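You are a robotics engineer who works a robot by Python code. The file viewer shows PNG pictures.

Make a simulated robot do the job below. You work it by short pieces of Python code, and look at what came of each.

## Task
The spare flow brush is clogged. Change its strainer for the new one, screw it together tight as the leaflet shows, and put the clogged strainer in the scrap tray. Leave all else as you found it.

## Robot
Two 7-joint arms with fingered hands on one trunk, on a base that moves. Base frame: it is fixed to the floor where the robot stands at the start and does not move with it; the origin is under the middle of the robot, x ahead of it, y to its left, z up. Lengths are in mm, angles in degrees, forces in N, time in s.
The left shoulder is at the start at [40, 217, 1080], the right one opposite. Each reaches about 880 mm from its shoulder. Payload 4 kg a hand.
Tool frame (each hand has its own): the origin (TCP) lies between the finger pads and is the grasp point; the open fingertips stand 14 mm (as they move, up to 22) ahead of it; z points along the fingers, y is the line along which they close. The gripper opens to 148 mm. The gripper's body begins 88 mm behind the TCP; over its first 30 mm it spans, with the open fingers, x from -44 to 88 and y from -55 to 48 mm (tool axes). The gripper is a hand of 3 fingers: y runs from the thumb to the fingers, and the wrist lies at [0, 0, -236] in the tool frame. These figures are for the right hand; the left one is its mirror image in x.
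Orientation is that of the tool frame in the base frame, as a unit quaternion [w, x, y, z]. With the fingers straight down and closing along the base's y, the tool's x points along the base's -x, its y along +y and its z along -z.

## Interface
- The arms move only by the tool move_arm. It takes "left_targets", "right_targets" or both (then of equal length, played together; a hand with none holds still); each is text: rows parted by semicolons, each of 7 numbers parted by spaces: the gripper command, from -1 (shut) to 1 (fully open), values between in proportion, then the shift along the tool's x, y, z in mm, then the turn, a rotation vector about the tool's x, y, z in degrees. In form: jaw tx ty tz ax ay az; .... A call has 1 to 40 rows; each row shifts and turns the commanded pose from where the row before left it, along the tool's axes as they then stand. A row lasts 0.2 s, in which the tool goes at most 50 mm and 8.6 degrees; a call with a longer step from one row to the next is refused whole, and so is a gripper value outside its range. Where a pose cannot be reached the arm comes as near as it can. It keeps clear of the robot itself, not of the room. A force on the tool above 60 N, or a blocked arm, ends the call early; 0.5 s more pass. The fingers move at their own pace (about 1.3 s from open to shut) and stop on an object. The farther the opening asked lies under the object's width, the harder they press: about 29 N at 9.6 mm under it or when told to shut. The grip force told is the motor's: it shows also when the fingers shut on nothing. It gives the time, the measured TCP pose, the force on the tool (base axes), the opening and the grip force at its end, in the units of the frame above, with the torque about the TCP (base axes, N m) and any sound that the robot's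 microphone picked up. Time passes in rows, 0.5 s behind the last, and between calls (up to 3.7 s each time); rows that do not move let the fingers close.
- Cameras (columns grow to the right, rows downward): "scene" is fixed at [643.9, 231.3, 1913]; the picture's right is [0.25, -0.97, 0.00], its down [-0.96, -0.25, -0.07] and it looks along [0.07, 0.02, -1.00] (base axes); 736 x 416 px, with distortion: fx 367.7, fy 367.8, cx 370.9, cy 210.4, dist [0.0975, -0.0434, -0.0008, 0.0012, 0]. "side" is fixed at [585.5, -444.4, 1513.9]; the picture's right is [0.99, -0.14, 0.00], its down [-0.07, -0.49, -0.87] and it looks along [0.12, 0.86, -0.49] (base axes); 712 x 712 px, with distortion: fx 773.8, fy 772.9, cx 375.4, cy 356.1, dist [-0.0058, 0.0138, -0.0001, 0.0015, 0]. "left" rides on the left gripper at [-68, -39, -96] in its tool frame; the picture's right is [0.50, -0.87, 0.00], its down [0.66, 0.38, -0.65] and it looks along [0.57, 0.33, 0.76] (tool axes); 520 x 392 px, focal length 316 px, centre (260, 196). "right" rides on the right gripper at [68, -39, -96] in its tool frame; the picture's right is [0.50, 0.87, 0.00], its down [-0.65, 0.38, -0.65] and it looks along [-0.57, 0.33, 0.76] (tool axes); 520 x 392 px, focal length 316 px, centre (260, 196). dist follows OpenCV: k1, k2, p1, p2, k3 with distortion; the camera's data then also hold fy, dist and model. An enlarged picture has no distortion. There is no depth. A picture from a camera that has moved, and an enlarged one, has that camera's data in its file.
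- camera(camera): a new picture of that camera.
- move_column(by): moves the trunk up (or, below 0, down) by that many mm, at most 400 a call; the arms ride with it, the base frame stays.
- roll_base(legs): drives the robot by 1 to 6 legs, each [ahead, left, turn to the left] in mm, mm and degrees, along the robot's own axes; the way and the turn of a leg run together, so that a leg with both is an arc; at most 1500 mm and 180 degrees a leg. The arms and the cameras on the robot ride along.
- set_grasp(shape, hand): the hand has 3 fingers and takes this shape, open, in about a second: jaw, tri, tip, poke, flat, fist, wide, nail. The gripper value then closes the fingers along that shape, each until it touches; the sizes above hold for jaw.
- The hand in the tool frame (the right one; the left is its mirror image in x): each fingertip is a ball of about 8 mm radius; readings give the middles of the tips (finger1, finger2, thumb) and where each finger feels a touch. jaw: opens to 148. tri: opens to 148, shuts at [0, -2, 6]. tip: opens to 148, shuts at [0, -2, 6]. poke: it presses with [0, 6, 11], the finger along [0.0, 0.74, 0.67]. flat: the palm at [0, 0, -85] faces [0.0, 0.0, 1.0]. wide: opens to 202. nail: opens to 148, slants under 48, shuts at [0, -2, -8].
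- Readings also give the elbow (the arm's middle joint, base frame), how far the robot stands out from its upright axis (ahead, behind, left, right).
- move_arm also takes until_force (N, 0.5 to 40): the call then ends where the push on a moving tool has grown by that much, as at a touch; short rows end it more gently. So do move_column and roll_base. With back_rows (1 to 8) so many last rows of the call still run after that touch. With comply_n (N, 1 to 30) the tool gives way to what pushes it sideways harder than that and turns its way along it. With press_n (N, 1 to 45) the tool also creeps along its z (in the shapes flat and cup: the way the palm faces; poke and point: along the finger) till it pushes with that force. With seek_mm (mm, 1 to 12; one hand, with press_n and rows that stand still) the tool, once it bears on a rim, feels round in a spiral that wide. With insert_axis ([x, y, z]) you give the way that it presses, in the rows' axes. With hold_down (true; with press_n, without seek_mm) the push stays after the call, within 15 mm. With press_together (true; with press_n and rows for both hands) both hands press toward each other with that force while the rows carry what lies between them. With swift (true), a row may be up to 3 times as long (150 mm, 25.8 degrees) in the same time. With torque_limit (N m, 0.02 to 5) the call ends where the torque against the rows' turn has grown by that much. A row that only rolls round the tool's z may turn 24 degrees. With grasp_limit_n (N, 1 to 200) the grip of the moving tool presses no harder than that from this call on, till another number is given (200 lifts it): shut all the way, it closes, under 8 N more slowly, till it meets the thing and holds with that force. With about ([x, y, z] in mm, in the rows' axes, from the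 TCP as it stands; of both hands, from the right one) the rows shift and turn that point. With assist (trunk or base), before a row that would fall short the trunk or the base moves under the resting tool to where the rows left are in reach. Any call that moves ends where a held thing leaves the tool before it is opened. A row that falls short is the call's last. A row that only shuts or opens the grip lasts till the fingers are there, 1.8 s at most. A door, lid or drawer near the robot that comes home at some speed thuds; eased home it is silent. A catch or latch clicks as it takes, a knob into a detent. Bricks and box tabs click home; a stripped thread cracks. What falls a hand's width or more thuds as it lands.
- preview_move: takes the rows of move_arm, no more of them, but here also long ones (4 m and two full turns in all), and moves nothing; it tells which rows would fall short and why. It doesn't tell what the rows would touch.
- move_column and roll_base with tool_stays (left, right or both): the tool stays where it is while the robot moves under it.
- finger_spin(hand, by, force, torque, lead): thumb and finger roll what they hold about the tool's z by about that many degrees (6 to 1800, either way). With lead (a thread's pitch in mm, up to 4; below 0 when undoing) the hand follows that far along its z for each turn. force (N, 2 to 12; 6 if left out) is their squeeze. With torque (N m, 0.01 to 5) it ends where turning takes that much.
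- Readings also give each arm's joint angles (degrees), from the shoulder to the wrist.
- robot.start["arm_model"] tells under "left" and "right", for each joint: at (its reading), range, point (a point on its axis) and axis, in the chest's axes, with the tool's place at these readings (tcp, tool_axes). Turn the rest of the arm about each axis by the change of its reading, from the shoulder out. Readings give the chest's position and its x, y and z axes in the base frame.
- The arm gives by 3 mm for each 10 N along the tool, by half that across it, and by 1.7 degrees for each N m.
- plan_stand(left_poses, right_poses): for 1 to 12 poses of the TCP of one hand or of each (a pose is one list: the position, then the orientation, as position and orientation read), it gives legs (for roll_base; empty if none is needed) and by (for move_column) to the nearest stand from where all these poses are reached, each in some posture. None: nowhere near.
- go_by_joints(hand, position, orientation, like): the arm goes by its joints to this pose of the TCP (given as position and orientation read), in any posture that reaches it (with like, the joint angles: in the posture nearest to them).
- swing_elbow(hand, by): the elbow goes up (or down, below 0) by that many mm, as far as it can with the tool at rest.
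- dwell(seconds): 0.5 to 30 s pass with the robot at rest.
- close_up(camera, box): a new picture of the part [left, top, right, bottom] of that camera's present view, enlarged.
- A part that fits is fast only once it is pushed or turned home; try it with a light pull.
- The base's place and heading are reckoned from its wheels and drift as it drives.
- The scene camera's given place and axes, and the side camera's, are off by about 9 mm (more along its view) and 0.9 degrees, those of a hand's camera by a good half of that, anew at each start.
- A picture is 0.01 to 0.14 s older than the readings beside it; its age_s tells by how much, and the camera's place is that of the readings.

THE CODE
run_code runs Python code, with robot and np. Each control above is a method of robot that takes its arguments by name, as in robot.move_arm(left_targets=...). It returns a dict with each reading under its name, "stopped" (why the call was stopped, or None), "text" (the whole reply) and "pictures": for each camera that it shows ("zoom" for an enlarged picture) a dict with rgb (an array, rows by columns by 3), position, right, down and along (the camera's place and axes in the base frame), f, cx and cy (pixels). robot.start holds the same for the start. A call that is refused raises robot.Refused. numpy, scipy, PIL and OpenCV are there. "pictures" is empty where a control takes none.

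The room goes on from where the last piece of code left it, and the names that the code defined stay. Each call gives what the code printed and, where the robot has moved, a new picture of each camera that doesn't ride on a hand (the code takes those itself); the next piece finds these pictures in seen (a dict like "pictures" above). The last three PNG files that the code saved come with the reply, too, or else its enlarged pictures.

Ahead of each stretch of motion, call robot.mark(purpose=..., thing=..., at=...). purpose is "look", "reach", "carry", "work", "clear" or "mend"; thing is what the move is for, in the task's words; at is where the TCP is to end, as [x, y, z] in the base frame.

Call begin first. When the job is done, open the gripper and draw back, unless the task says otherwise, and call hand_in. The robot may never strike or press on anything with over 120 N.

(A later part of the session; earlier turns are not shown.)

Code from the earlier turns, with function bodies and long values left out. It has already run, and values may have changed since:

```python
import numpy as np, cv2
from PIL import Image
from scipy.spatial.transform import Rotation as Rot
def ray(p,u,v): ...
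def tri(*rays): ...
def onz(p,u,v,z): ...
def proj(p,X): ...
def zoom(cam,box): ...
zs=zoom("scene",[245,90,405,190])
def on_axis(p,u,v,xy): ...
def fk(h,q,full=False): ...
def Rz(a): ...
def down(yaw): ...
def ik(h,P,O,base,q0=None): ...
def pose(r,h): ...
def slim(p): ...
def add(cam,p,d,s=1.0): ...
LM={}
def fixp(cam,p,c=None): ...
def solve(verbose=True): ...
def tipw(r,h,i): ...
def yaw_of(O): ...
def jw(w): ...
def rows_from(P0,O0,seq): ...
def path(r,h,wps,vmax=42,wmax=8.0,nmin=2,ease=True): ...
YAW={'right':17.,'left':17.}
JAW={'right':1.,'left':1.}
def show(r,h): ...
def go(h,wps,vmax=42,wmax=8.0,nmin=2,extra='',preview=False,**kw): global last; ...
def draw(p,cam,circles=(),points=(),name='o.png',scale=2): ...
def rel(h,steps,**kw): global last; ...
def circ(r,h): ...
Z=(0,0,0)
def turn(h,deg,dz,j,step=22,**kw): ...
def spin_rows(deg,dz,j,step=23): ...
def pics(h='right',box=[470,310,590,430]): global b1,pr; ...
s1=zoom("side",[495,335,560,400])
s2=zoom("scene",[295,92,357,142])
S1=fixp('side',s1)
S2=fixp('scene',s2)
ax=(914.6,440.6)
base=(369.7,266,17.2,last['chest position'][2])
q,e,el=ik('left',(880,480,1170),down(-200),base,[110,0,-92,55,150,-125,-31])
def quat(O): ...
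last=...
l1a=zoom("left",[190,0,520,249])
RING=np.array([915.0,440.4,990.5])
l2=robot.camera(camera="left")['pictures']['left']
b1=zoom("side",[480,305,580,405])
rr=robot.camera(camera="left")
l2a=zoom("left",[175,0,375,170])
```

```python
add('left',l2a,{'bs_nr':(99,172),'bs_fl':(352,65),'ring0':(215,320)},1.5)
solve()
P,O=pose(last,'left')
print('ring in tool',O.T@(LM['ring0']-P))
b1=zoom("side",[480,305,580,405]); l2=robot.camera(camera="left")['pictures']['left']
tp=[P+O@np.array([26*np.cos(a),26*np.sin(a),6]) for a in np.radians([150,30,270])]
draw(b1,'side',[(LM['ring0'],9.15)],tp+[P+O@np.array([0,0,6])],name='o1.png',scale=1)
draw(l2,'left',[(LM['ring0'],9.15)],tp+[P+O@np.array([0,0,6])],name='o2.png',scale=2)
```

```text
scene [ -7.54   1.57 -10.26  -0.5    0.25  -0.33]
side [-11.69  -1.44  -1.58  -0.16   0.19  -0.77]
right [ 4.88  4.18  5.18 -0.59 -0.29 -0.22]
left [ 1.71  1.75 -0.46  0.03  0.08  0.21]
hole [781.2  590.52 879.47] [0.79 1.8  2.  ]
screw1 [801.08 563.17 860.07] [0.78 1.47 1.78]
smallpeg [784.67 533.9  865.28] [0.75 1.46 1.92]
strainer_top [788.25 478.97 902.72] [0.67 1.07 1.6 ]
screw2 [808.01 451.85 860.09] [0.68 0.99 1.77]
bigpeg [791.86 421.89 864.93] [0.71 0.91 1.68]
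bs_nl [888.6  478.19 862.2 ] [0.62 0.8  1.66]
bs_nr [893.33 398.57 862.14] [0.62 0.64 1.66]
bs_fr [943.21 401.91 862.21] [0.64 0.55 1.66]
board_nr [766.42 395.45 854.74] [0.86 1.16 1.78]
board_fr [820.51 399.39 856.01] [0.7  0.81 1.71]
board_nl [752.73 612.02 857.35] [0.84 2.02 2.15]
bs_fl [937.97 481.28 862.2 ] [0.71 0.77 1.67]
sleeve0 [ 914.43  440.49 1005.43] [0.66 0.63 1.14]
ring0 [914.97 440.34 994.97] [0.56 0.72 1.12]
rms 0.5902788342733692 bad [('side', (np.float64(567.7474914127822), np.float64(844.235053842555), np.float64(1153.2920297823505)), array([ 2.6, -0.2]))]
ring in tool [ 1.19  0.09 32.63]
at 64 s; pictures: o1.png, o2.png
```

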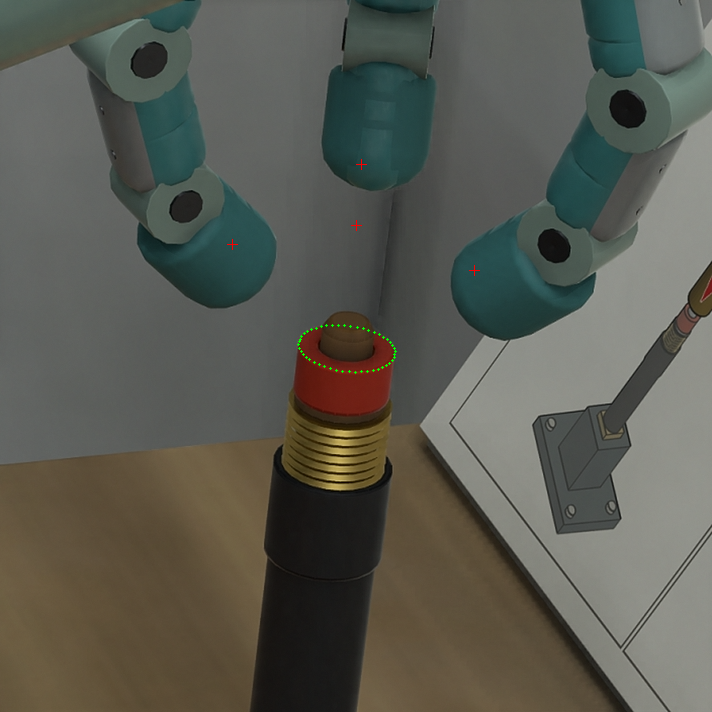

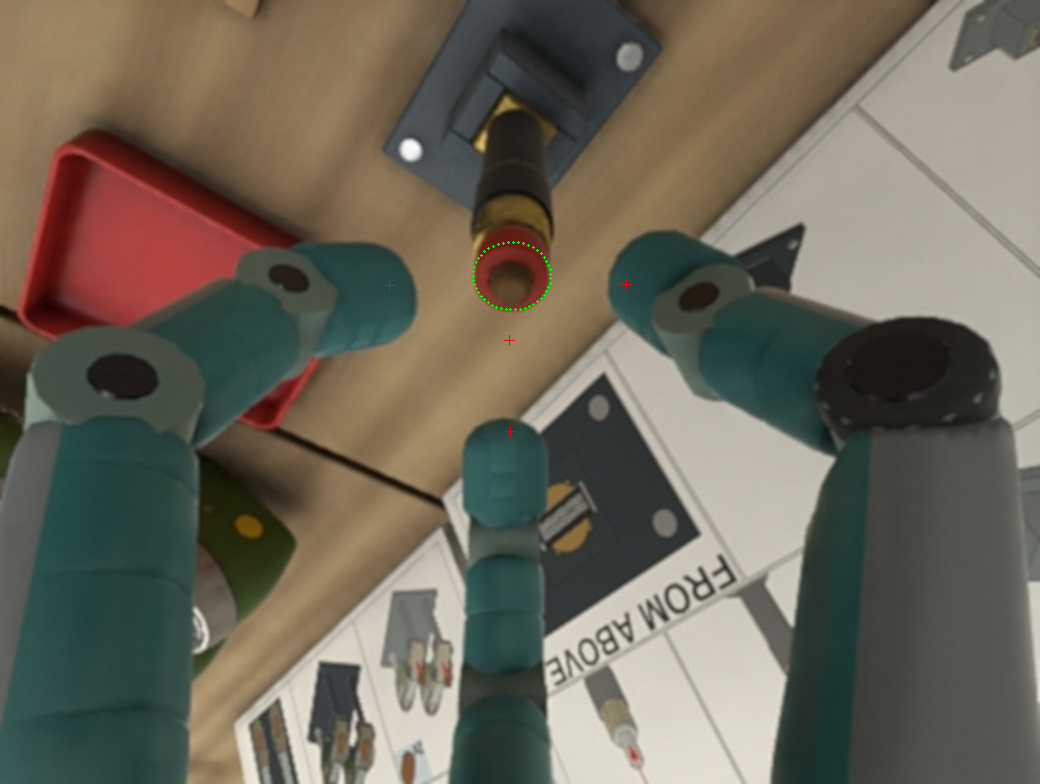

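```python
rel('left',[((-0.3,0,-9),0,jw(34)),((-0.3,0,-14),0,jw(32)),((0,0,-8.5),0,jw(30)),(Z,0,jw(30))])
circ(last,'left'); pics('left',[480,310,580,410])
```

```text
t 65.2 stopped None | P [915.4 440.5 993.8] yaw 160.0 tilt [-0.02 -0.11] F [0.3, 0.0, -0.2] T [-0.02, 0.01, 0.01] w 30.0 g 0.0
   tips [[-18.2, 9.4, 4.9], [18.1, 9.8, 5.0], [0.5, -22.0, 4.7]] q [91.0, 7.8, -88.7, 68.7, 126.6, -111.5, -30.0]
   > right_touch: [[11.1, 8.1, 5.7], [-11.1, 6.7, 6.8], [-1.1, -12.1, 6.4]]
   > left joints allow a turn about the tool's z of: [170.0, -230.0]
   grip centre tool [ 0.07 -0.99] dia 26.0 base [915.8  441.4  988.93]
at 65 s; pictures: scene, side, r.png, b1.png
```

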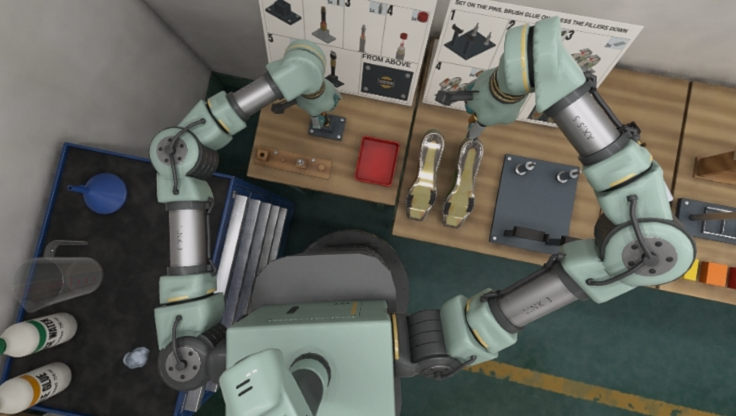

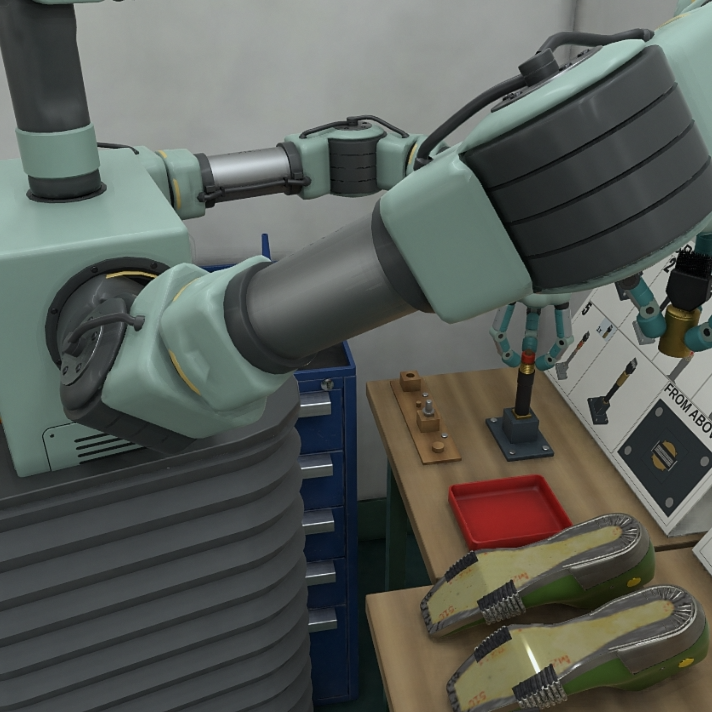

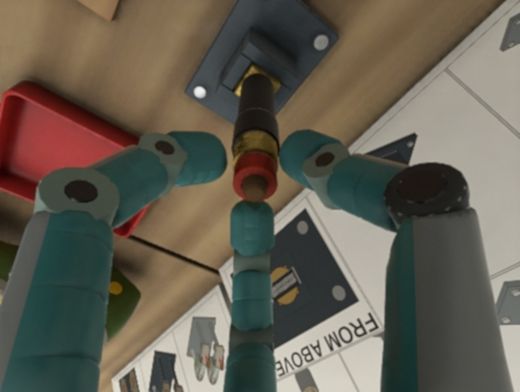

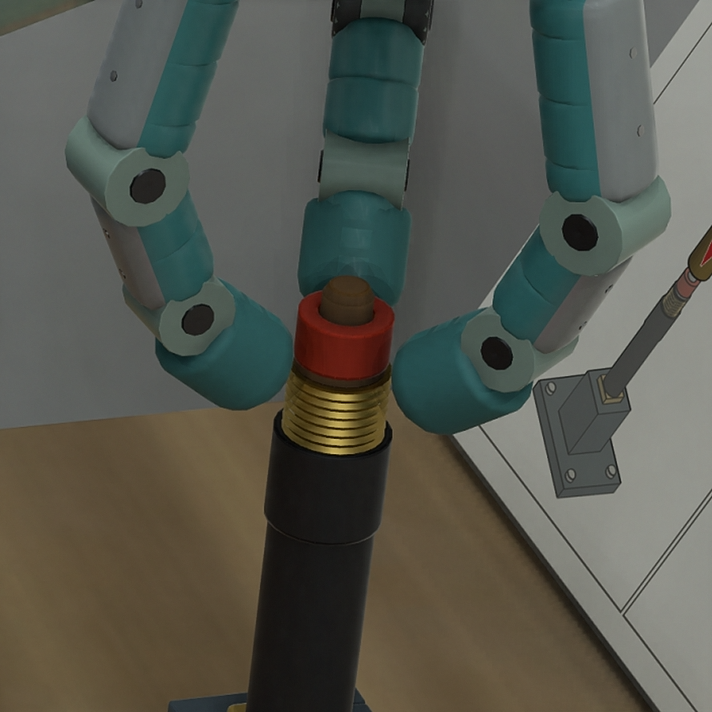

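```python
rel('left',[((0,0,0.5),0,jw(22)),(Z,0,-1),(Z,0,-1)],grasp_limit_n=5); circ(last,'left'); G_RING=last
g1=zoom("side",[495,335,560,400]); g1l=zoom("left",[190,110,320,230])
```

```text
t 66.8 stopped None | P [913.6 439.2 996. ] yaw 160.0 tilt [-0.02 -0.11] F [0.6, 0.0, 0.3] T [0.02, 0.0, 0.02] w 12.5 g 5.2
   tips [[-12.9, 7.5, 5.8], [11.9, 7.5, 6.0], [0.3, -15.3, 6.5]] q [91.1, 7.7, -88.7, 68.6, 126.7, -111.5, -30.1]
   > left_mean force: [0.11, 0.04, 0.86]
   > left_touch: [[-8.8, 4.3, 6.2], [7.1, 2.3, 6.4], [-0.5, -8.9, 5.7]]
   > right_mean force: [0.06, -0.15, -0.76]
   > right_touch: [[10.8, 8.9, 6.0], [-11.2, 7.0, 6.1], [-1.0, -13.0, 6.1]]
   > left joints allow a turn about the tool's z of: [170.0, -230.0]
   grip centre tool [-0.5  -0.54] dia 13.6 base [913.31 439.87 989.9 ]
at 67 s; pictures: scene, side, 102_zoom.png, 103_zoom.png
```

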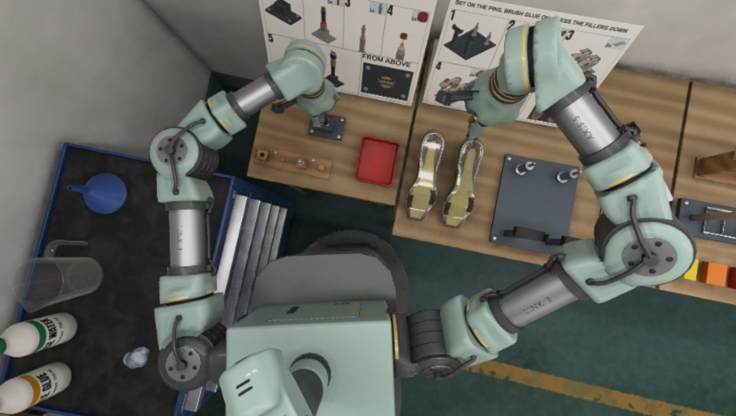

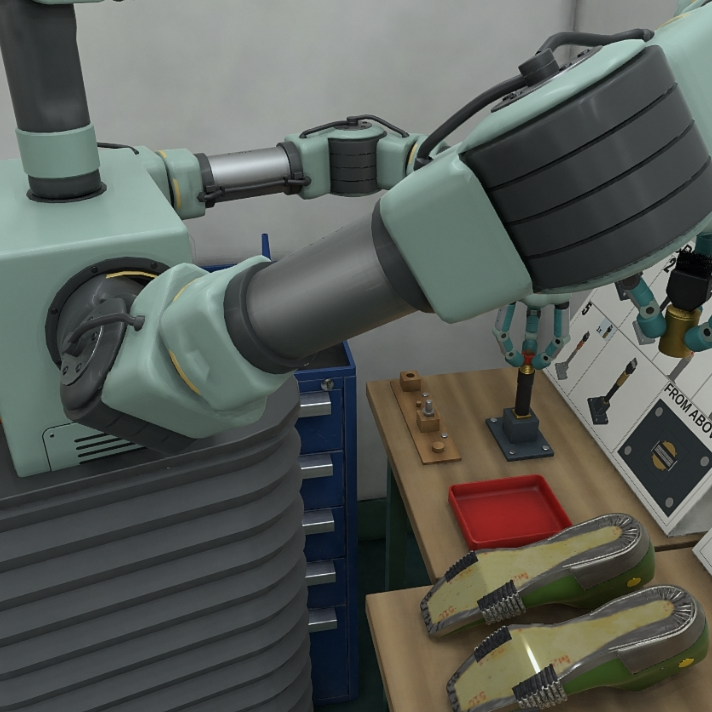

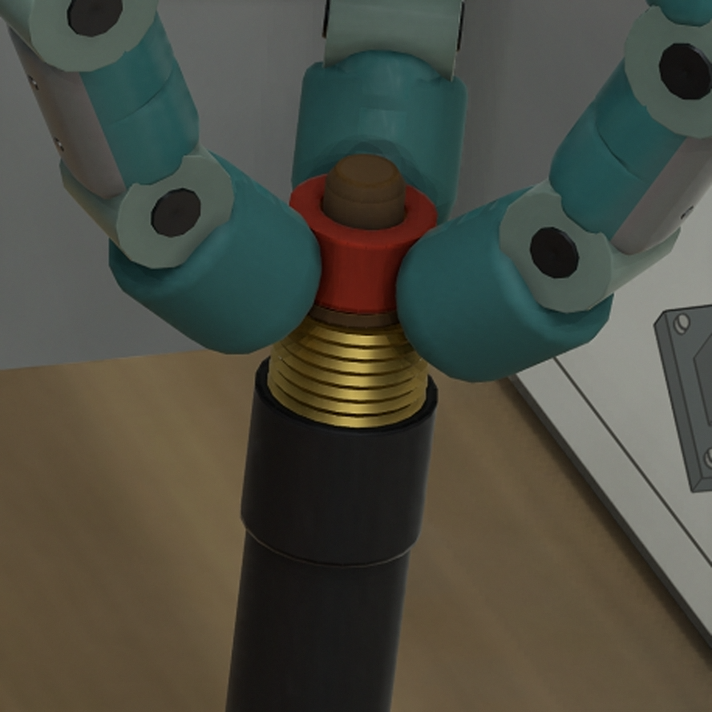

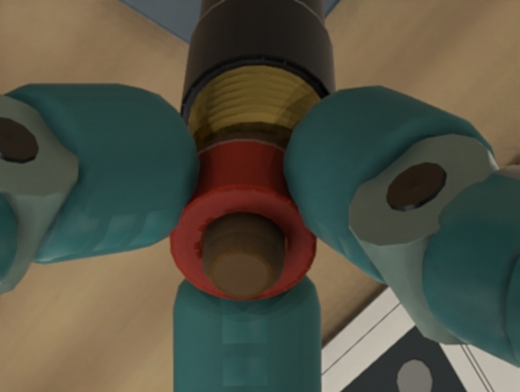

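```python
robot.mark(purpose="carry",thing="red ring",at=[792,422,876])
rel('left',[((0,0,4),0,-1),((0,0,8),0,-1),((0,0,9),0,-1),((0,0,8),0,-1)]); circ(last,'left')
g2=zoom("side",[490,315,570,395]); g2l=zoom("left",[190,110,320,230])
```

```text
t 68.1 stopped None | P [ 913.2  440.1 1025.8] yaw 160.0 tilt [-0.02 -0.11] F [-0.6, 0.0, -0.4] T [0.01, -0.02, 0.02] w 12.4 g 5.4
   tips [[-12.9, 7.5, 5.8], [11.9, 7.5, 6.0], [0.3, -15.3, 6.5]] q [94.3, 7.7, -88.6, 68.3, 130.7, -113.9, -28.9]
   > left_touch: [[-8.5, 4.1, 5.5], [7.1, 3.1, 6.0], [-0.2, -8.6, 5.7]]
   > right_touch: [[11.0, 8.7, 6.4], [-11.3, 7.0, 5.7], [-0.5, -12.4, 5.4]]
   > left joints allow a turn about the tool's z of: [170.0, -230.0]
   grip centre tool [-0.5  -0.54] dia 13.6 base [ 912.91  440.77 1019.7 ]
at 68 s; pictures: scene, side, 106_zoom.png, 107_zoom.png
```

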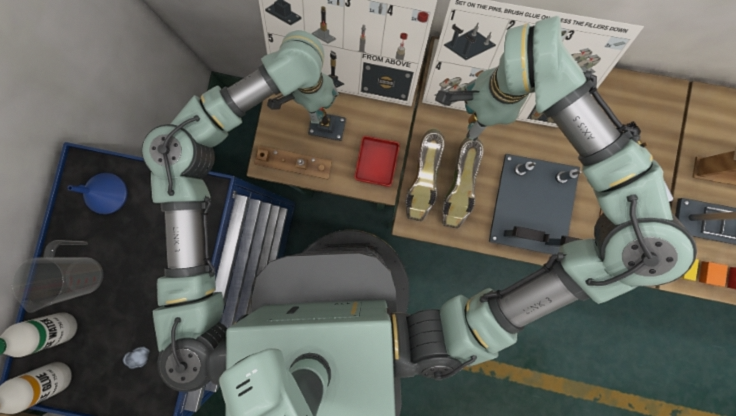

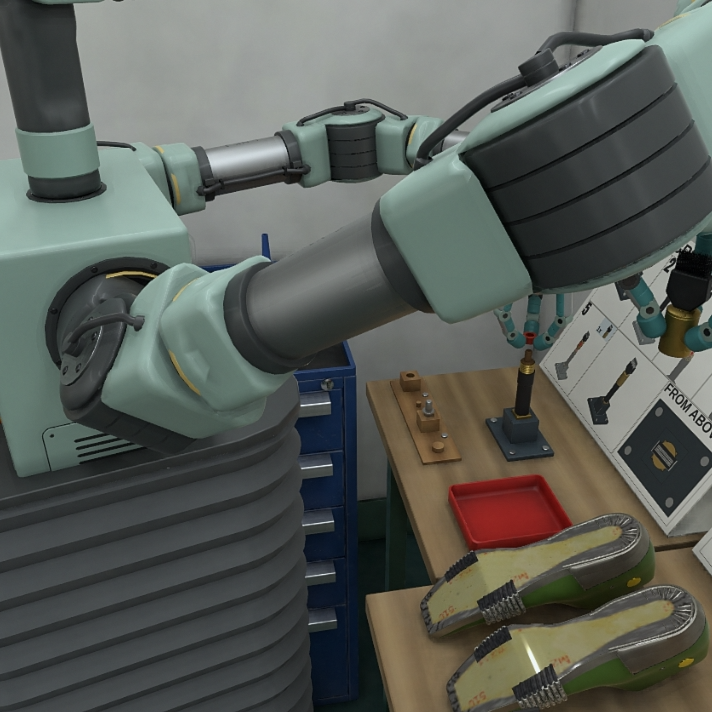

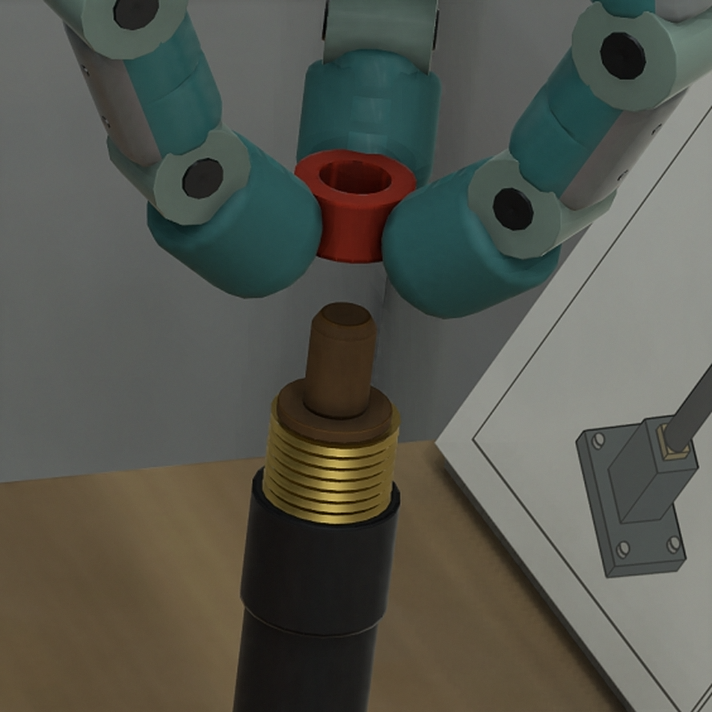

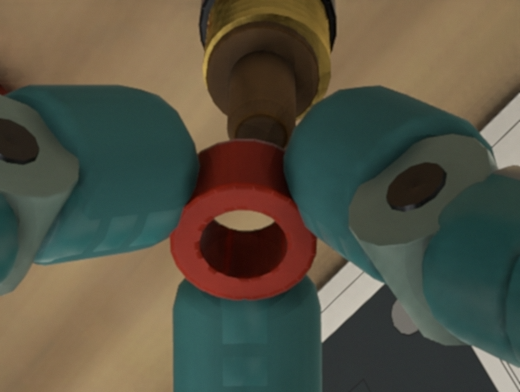

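```python
EST={'left':np.array([914.0,440.2,1024.8]),'right':np.array([910.3,94.0,1224.6])}
def blend(h,pred,k=0.3):
    m=pose(last,h)[0]
    EST[h]=m if last['stopped'] else pred+k*(m-pred)
    print('   est',EST[h])
def go2(h,wps,vmax=36,wmax=8.0,nmin=2,tail=(),**kw):
    global last
    fake=dict(last); fake[h+'_position']=EST[h].copy(); fake[h+'_orientation']=quat(down(YAW[h]))
    rows=path(fake,h,wps,vmax,wmax,nmin); pred=np.array(wps[-1][0],float); y=wps[-1][1]; j=wps[-1][2]
    for d,dy,j in tail:
        t=down(y).T@np.array(d,float); rows+="; %.4f %.3f %.3f %.3f 0 0 %.3f"%(j,*t,-dy); y+=dy; pred=pred+d
    last=robot.move_arm(**{h+'_targets':rows},**kw); YAW[h]=y; JAW[h]=j; show(last,h); blend(h,pred); return last
def rel2(h,steps,**kw):
    pred=EST[h]+np.sum([s[0] for s in steps],axis=0); rel(h,steps,**kw); blend(h,pred); return last
BP=LM['bigpeg'].copy()
go2('left',[((852,430,1008),-206,-1),((799,423,935),-216,-1),((BP[0]-0.4,BP[1],887),-218,-1)],vmax=32)
circ(last,'left')
g3=zoom("side",[400,405,475,480]); g3l=zoom("left",[190,90,320,210])
```

```text
t 70.0 stopped None | P [791.7 421.6 887.7] yaw 142.2 tilt [-0.33  0.11] F [-0.7, 0.6, -0.3] T [-0.03, -0.04, -0.01] w 12.6 g 4.9
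   tips [[-12.9, 7.5, 5.8], [11.9, 7.5, 6.0], [0.3, -15.3, 6.5]] q [78.8, 17.6, -92.6, 101.6, 111.1, -104.5, -27.6]
   > left_touch: [[-9.1, 4.0, 6.6], [6.9, 2.7, 6.1], [0.1, -8.9, 6.0]]
   > right_touch: [[11.2, 8.8, 5.9], [-10.5, 7.1, 6.0], [-1.0, -11.7, 6.3]]
   > left joints allow a turn about the tool's z of: [170.0, -230.0]
   est [791.53 421.8  887.21]
   grip centre tool [-0.5  -0.54] dia 13.6 base [791.6  422.35 881.6 ]
at 70 s; pictures: scene, side, 110_zoom.png, 111_zoom.png
```

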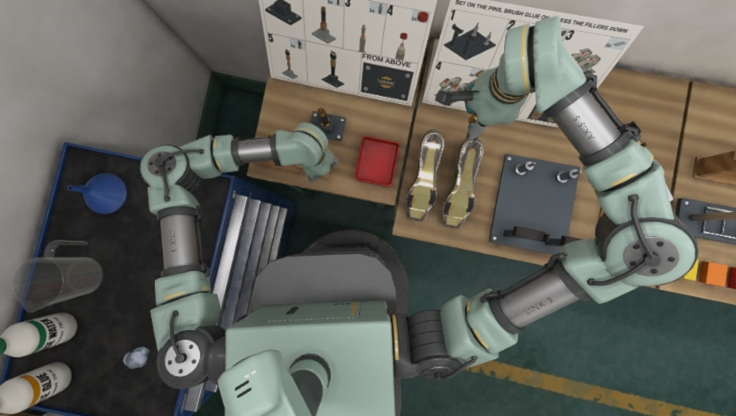

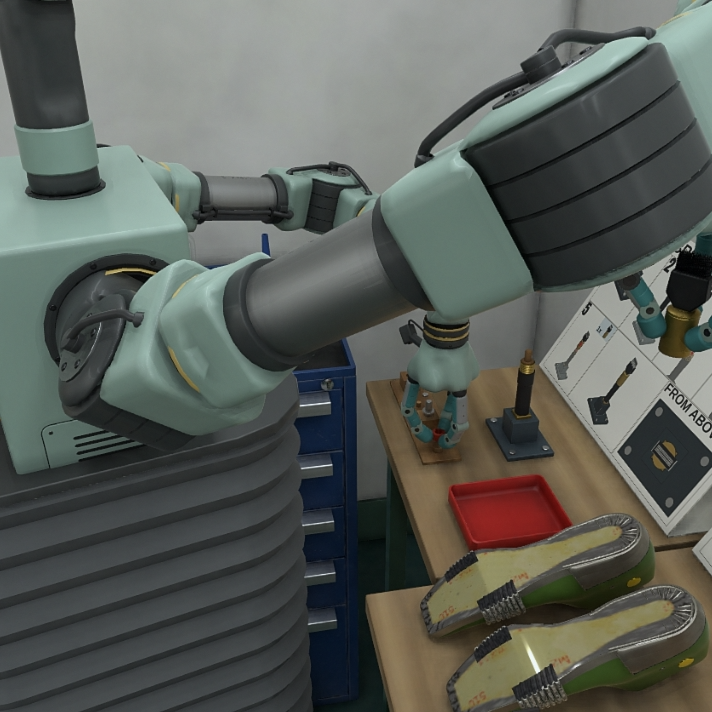

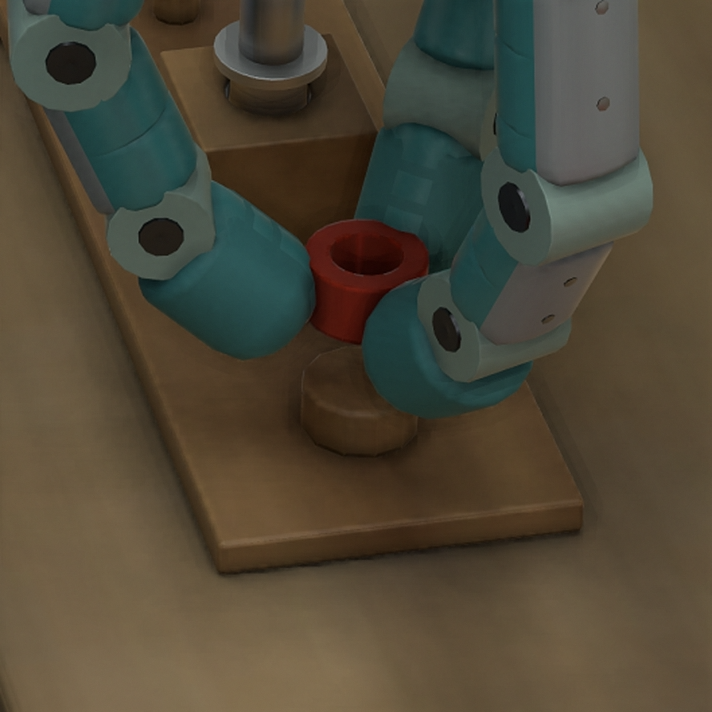

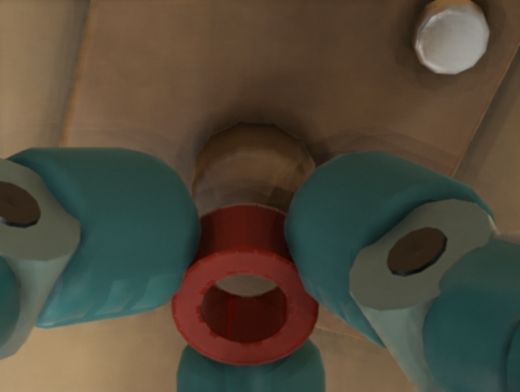

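```python
A=fixp('side',g3);Lc=fixp('left',g3l)
rt=tri(ray(A,366,253),ray(Lc,245.5,307)); pt=tri(ray(A,360,381),ray(Lc,255,203)); print(rt,pt,pt[0]-rt[0])
draw(g3l,'left',[(pt[0],8.75),(rt[0],9.15)],name='o1.png',scale=2)
```

```text
(array([790.12, 421.1 , 888.55]), [0.8, 0.8]) (array([790.71, 421.26, 865.21]), [0.6, 0.6]) [  0.59   0.16 -23.34]
at 70 s; pictures: o1.png
```

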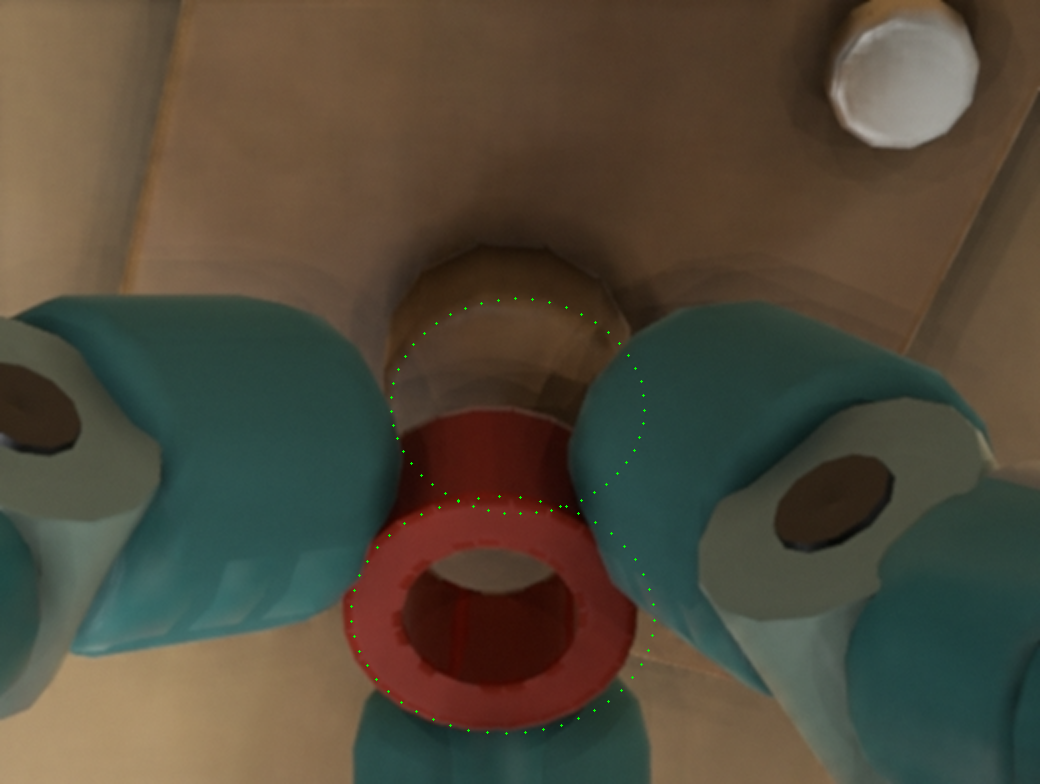

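```python
rel2('left',[((0.4,0.1,-6),0,-1),((0.2,0.1,-5),0,-1),((0,0,-2.6),0,-1),(Z,0,-1),(Z,0,-1)])
g4=zoom("side",[400,405,475,480])
A=fixp('side',g4); print(proj(A,pt[0]),proj(A,pt[0]+[0,0,10]))
```

```text
t 72.0 stopped None | P [792.  421.4 874.6] yaw 142.2 tilt [-0.33  0.11] F [-0.3, -0.4, 0.3] T [-0.01, -0.01, -0.01] w 12.6 g 5.0
   tips [[-12.9, 7.5, 5.8], [11.9, 7.5, 6.0], [0.3, -15.3, 6.5]] q [77.1, 17.4, -92.8, 100.5, 109.2, -103.8, -28.6]
   > left_mean force: [0.0, -0.46, 0.81]
   > left_touch: [[-9.2, 3.9, 5.8], [7.1, 2.3, 6.5], [0.2, -9.7, 5.7]]
   > right_mean force: [0.02, 0.22, -0.46]
   > right_touch: [[11.1, 9.4, 4.9], [-11.6, 6.1, 5.6], [-0.3, -11.8, 5.9]]
   > left joints allow a turn about the tool's z of: [150.0, -210.0]
   est [792.09 421.82 873.91]
[356.1  381.94] [359.68 327.27]
at 72 s; pictures: scene, side, 114_zoom.png
```

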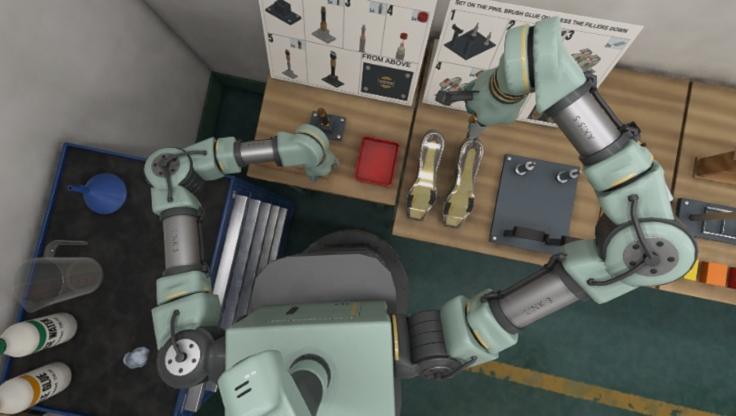

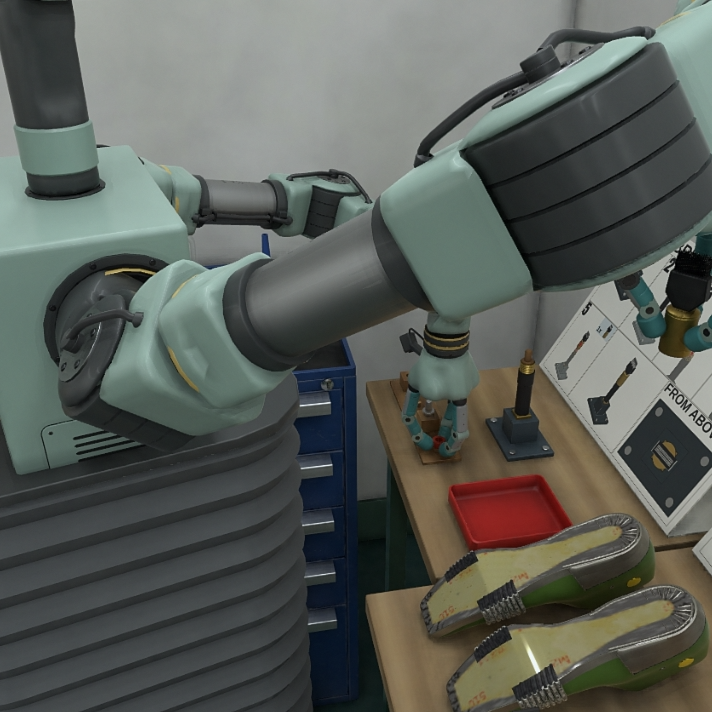

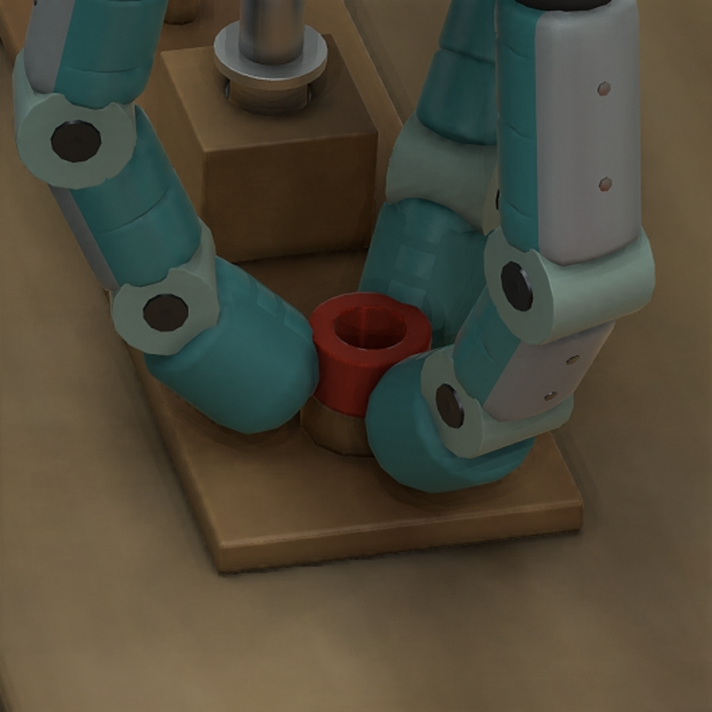

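```python
RINGPARK=EST['left'].copy()
robot.mark(purpose="clear",thing="red ring",at=[792,422,900])
rel2('left',[(Z,0,jw(29)),((0,0,5),0,jw(29)),((0,0,15),0,jw(29))])
g5=zoom("side",[400,405,475,480])
robot.mark(purpose="reach",thing="clogged strainer",at=[914,440,1001])
go2('left',[((803,424,965),-213,jw(29)),((860,433,1030),-204,jw(28)),((910,440,1032),-200,jw(26)),((914.3,440.0,1012),-200,jw(25))],vmax=34,tail=[((0,0,-7),0,jw(24)),((0,0,-4),0,jw(24))])
circ(last,'left')
g6=zoom("side",[495,335,560,400]); g6l=zoom("left",[190,110,320,230])
```

```text
t 73.9 stopped None | P [792.1 422.  893.3] yaw 142.2 tilt [-0.11  0.04] F [-0.1, 0.7, 0.3] T [0.02, 0.02, 0.02] w 27.4 g 0.2
   tips [[-19.9, 12.3, 5.7], [18.7, 11.2, 6.0], [-0.3, -22.8, 6.2]] q [79.5, 17.6, -92.7, 101.7, 111.8, -104.5, -27.5]
   > right_touch: [[11.3, 9.1, 5.1], [-11.8, 6.8, 6.4], [-1.6, -11.9, 6.1]]
   > left joints allow a turn about the tool's z of: [170.0, -230.0]
   est [792.09 421.87 893.72]
t 76.7 stopped None | P [ 913.7  440.7 1001.2] yaw 159.7 tilt [0.06 0.34] F [0.2, 0.1, -0.8] T [0.01, 0.0, 0.02] w 23.5 g 0.0
   tips [[-17.9, 10.7, 5.4], [18.0, 10.1, 5.9], [0.1, -20.1, 6.3]] q [92.6, 7.6, -91.1, 68.7, 127.7, -109.8, -30.9]
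   > right_touch: [[10.8, 8.7, 5.6], [-10.8, 7.2, 5.9], [-1.4, -12.2, 5.1]]
   > left joints allow a turn about the tool's z of: [170.0, -230.0]
   est [ 914.12  440.21 1001.06]
   grip centre tool [-0.12  0.43] dia 25.1 base [913.45 440.37 995.33]
at 77 s; pictures: scene, side, 117_zoom.png, 119_zoom.png, 120_zoom.png
```

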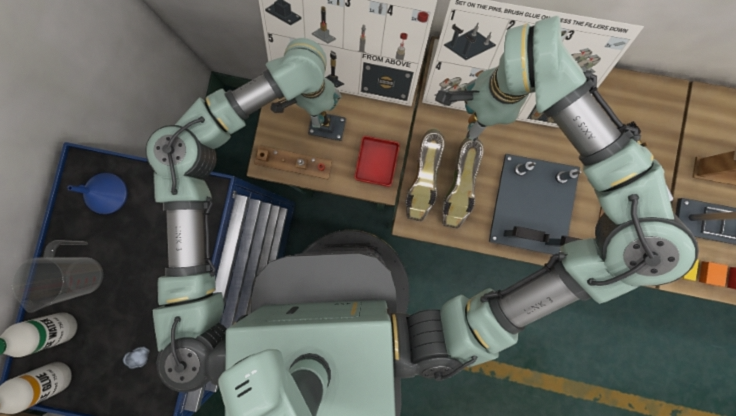

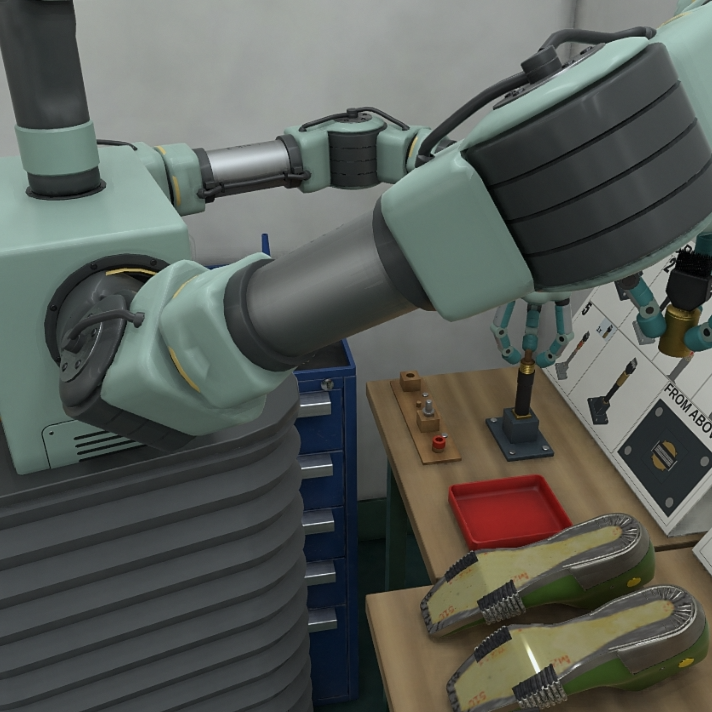

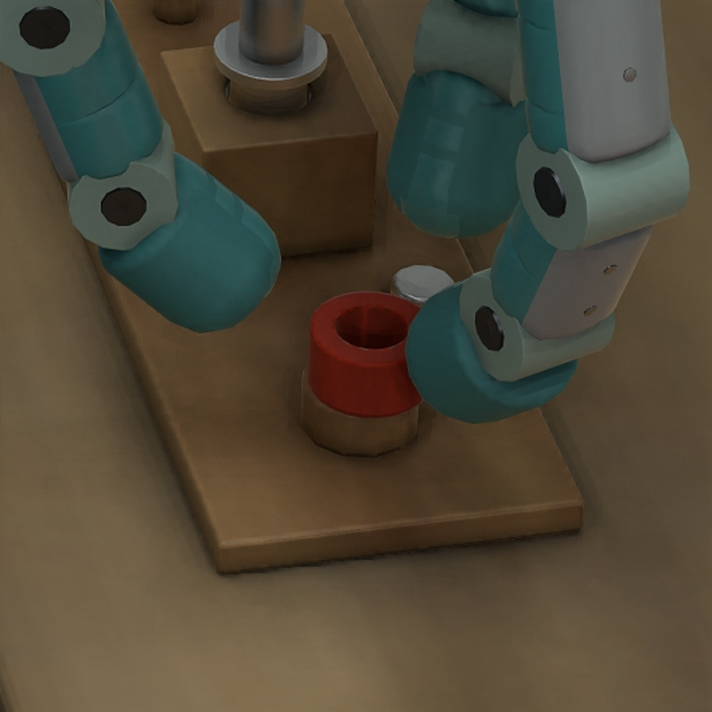

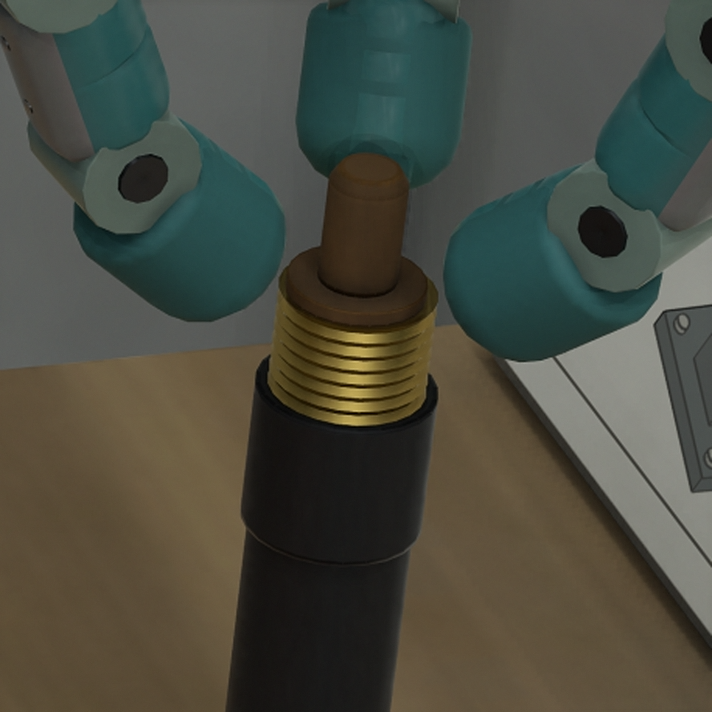

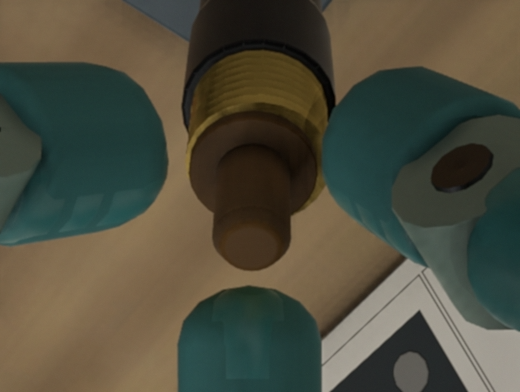

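```python
rel2('left',[(Z,0,-1),(Z,0,-1)],grasp_limit_n=5); circ(last,'left'); G_OLD=EST['left'].copy()
g7=zoom("side",[495,335,560,400]); g7l=zoom("left",[190,110,320,230])
robot.mark(purpose="carry",thing="clogged strainer",at=[850,275,890])
rel2('left',[((0,0,4),0,-1),((0,0,8),0,-1),((0,0,10),0,-1),((0,0,10),0,-1),((0,0,6),0,-1)]); circ(last,'left')
g8=zoom("side",[490,315,570,395]); g8l=zoom("left",[190,90,320,230]); E8=EST['left'].copy()
```

```text
t 78.6 stopped None | P [ 913.5  440.7 1001.1] yaw 159.7 tilt [0.06 0.34] F [-0.7, 0.0, 0.4] T [0.04, 0.01, 0.02] w 3.2 g 5.0
   tips [[-9.7, 6.4, 6.3], [9.8, 5.9, 5.5], [-0.1, -8.8, 5.9]] q [92.6, 7.6, -91.1, 68.8, 127.7, -109.8, -30.8]
   > left_mean force: [0.06, 0.07, 0.21]
   > left_touch: [[-3.7, 3.4, 5.9], [4.0, 3.6, 5.7], [0.1, -4.0, 6.1]]
   > right_mean force: [0.18, 0.24, -0.7]
   > right_touch: [[10.6, 9.6, 5.3], [-11.4, 7.0, 6.3], [-1.4, -12.2, 4.8]]
   > left joints allow a turn about the tool's z of: [170.0, -230.0]
   est [ 913.93  440.36 1001.07]
   grip centre tool [-0.06  1.86] dia 5.3 base [912.81 439.01 995.19]
t 80.0 stopped None | P [ 912.9  438.8 1038.7] yaw 159.9 tilt [-0.05  0.36] F [-0.3, -0.2, 0.8] T [-0.01, -0.02, -0.03] w 3.2 g 4.6
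   tips [[-9.7, 6.4, 6.3], [9.8, 5.9, 5.5], [-0.1, -8.8, 5.9]] q [96.6, 7.3, -90.9, 68.2, 132.7, -113.0, -29.4]
   > left_touch: [[-4.5, 3.5, 6.0], [4.0, 4.4, 6.0], [-0.5, -3.7, 5.5]]
   > right_touch: [[10.8, 9.0, 5.9], [-11.2, 7.3, 6.1], [-1.3, -11.9, 4.5]]
   > left joints allow a turn about the tool's z of: [170.0, -230.0]
   est [ 913.62  439.89 1038.96]
   grip centre tool [-0.06  1.86] dia 5.3 base [ 912.2   437.11 1032.79]
at 80 s; pictures: scene, side, 124_zoom.png, 126_zoom.png, 127_zoom.png
```

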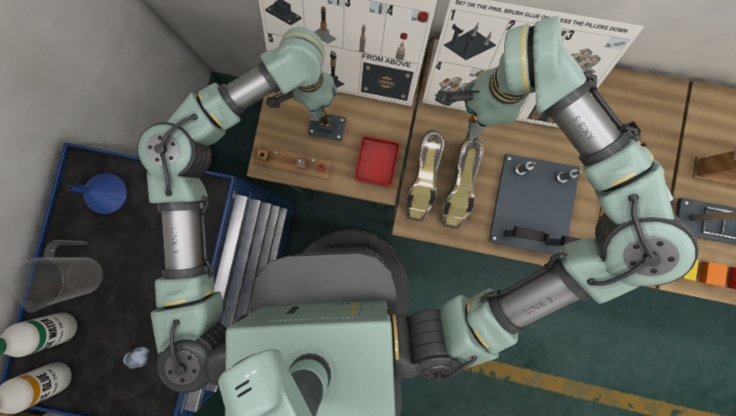

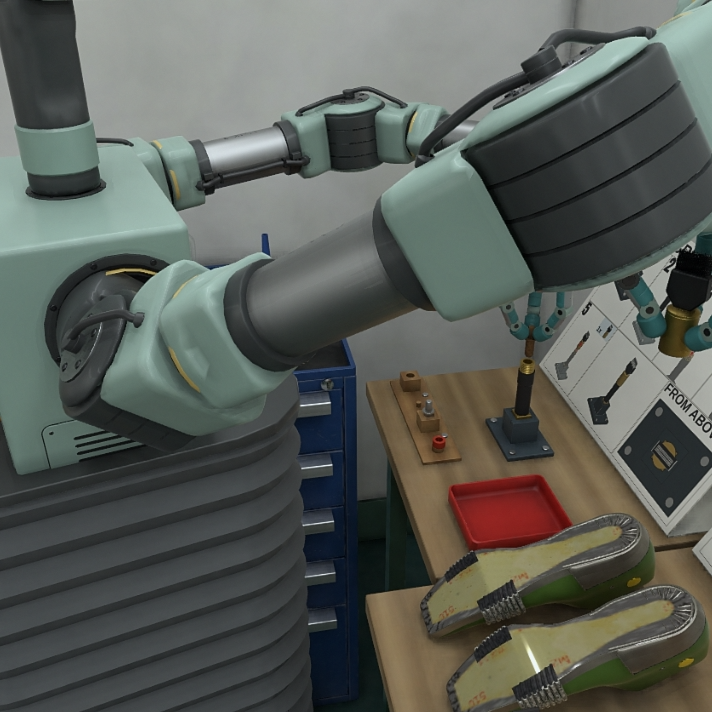

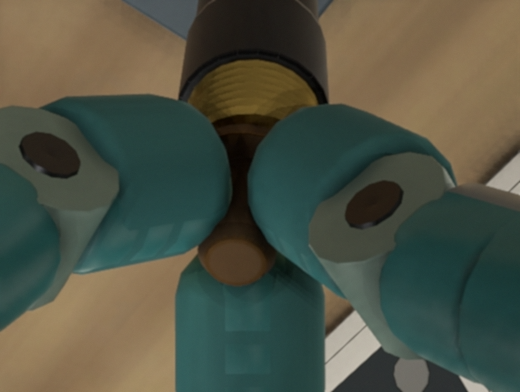

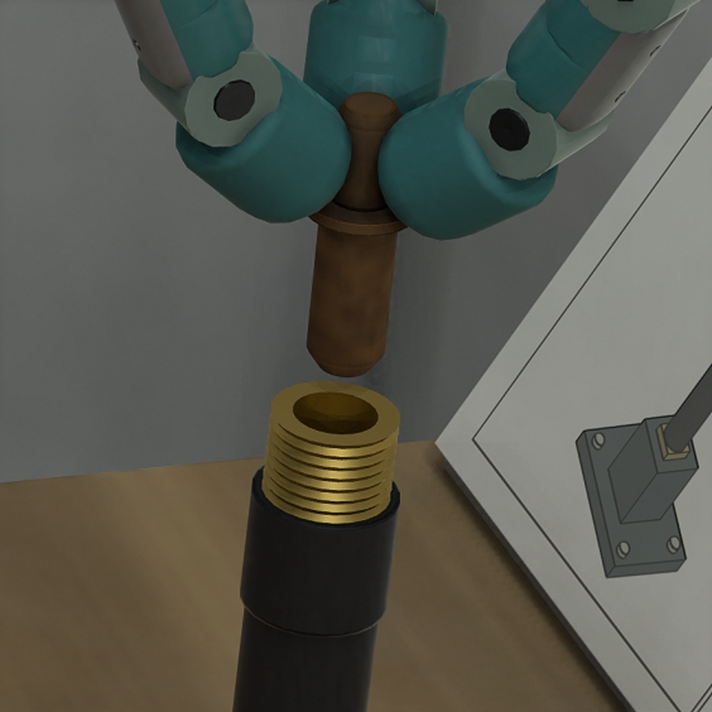

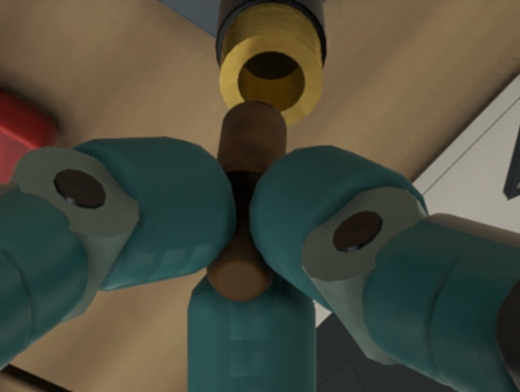

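```python
Sx=fixp('scene',zs)
print('tray',np.mean([onz(Sx,*a,871) for a in [(527,189),(679,215),(645,399),(490,372)]],axis=0))
print('bottom',on_axis(fixp('side',g8),346,362,(914.5,439.5)),'bore',tri(ray(fixp('side',g8),335.5,412),ray(fixp('left',g8l),272,81)))
go2('left',[((897,388,1034),-200,-1),((858,293,955),-200,-1),((852,278,910),-200,-1)],vmax=34,tail=[((0,0,-7),0,-1),((0,0,-3),0,-1)])
g9=zoom("side",[440,430,590,580])
```

```text
tray [850.97 270.2  871.  ]
bottom [915.23 439.22 992.75] bore (array([915.05, 439.5 , 983.8 ]), [0.4, 0.4])
t 82.3 stopped None | P [852.5 279.3 899.9] yaw 159.9 tilt [0.04 0.23] F [0.1, -0.5, 0.4] T [-0.02, -0.01, -0.03] w 3.9 g 5.2
   tips [[-9.7, 6.4, 6.3], [9.8, 5.9, 5.5], [-0.1, -8.8, 5.9]] q [83.9, -7.3, -97.5, 74.9, 115.6, -98.4, -14.4]
   > left_touch: [[-4.2, 4.3, 5.8], [3.9, 4.1, 5.6], [-0.2, -3.8, 6.0]]
   > right_touch: [[11.7, 9.4, 6.1], [-11.0, 7.1, 6.0], [-0.5, -12.2, 5.2]]
   > left joints allow a turn about the tool's z of: [170.0, -220.0]
   est [852.15 278.39 899.97]
at 82 s; pictures: scene, side, 130_zoom.png
```

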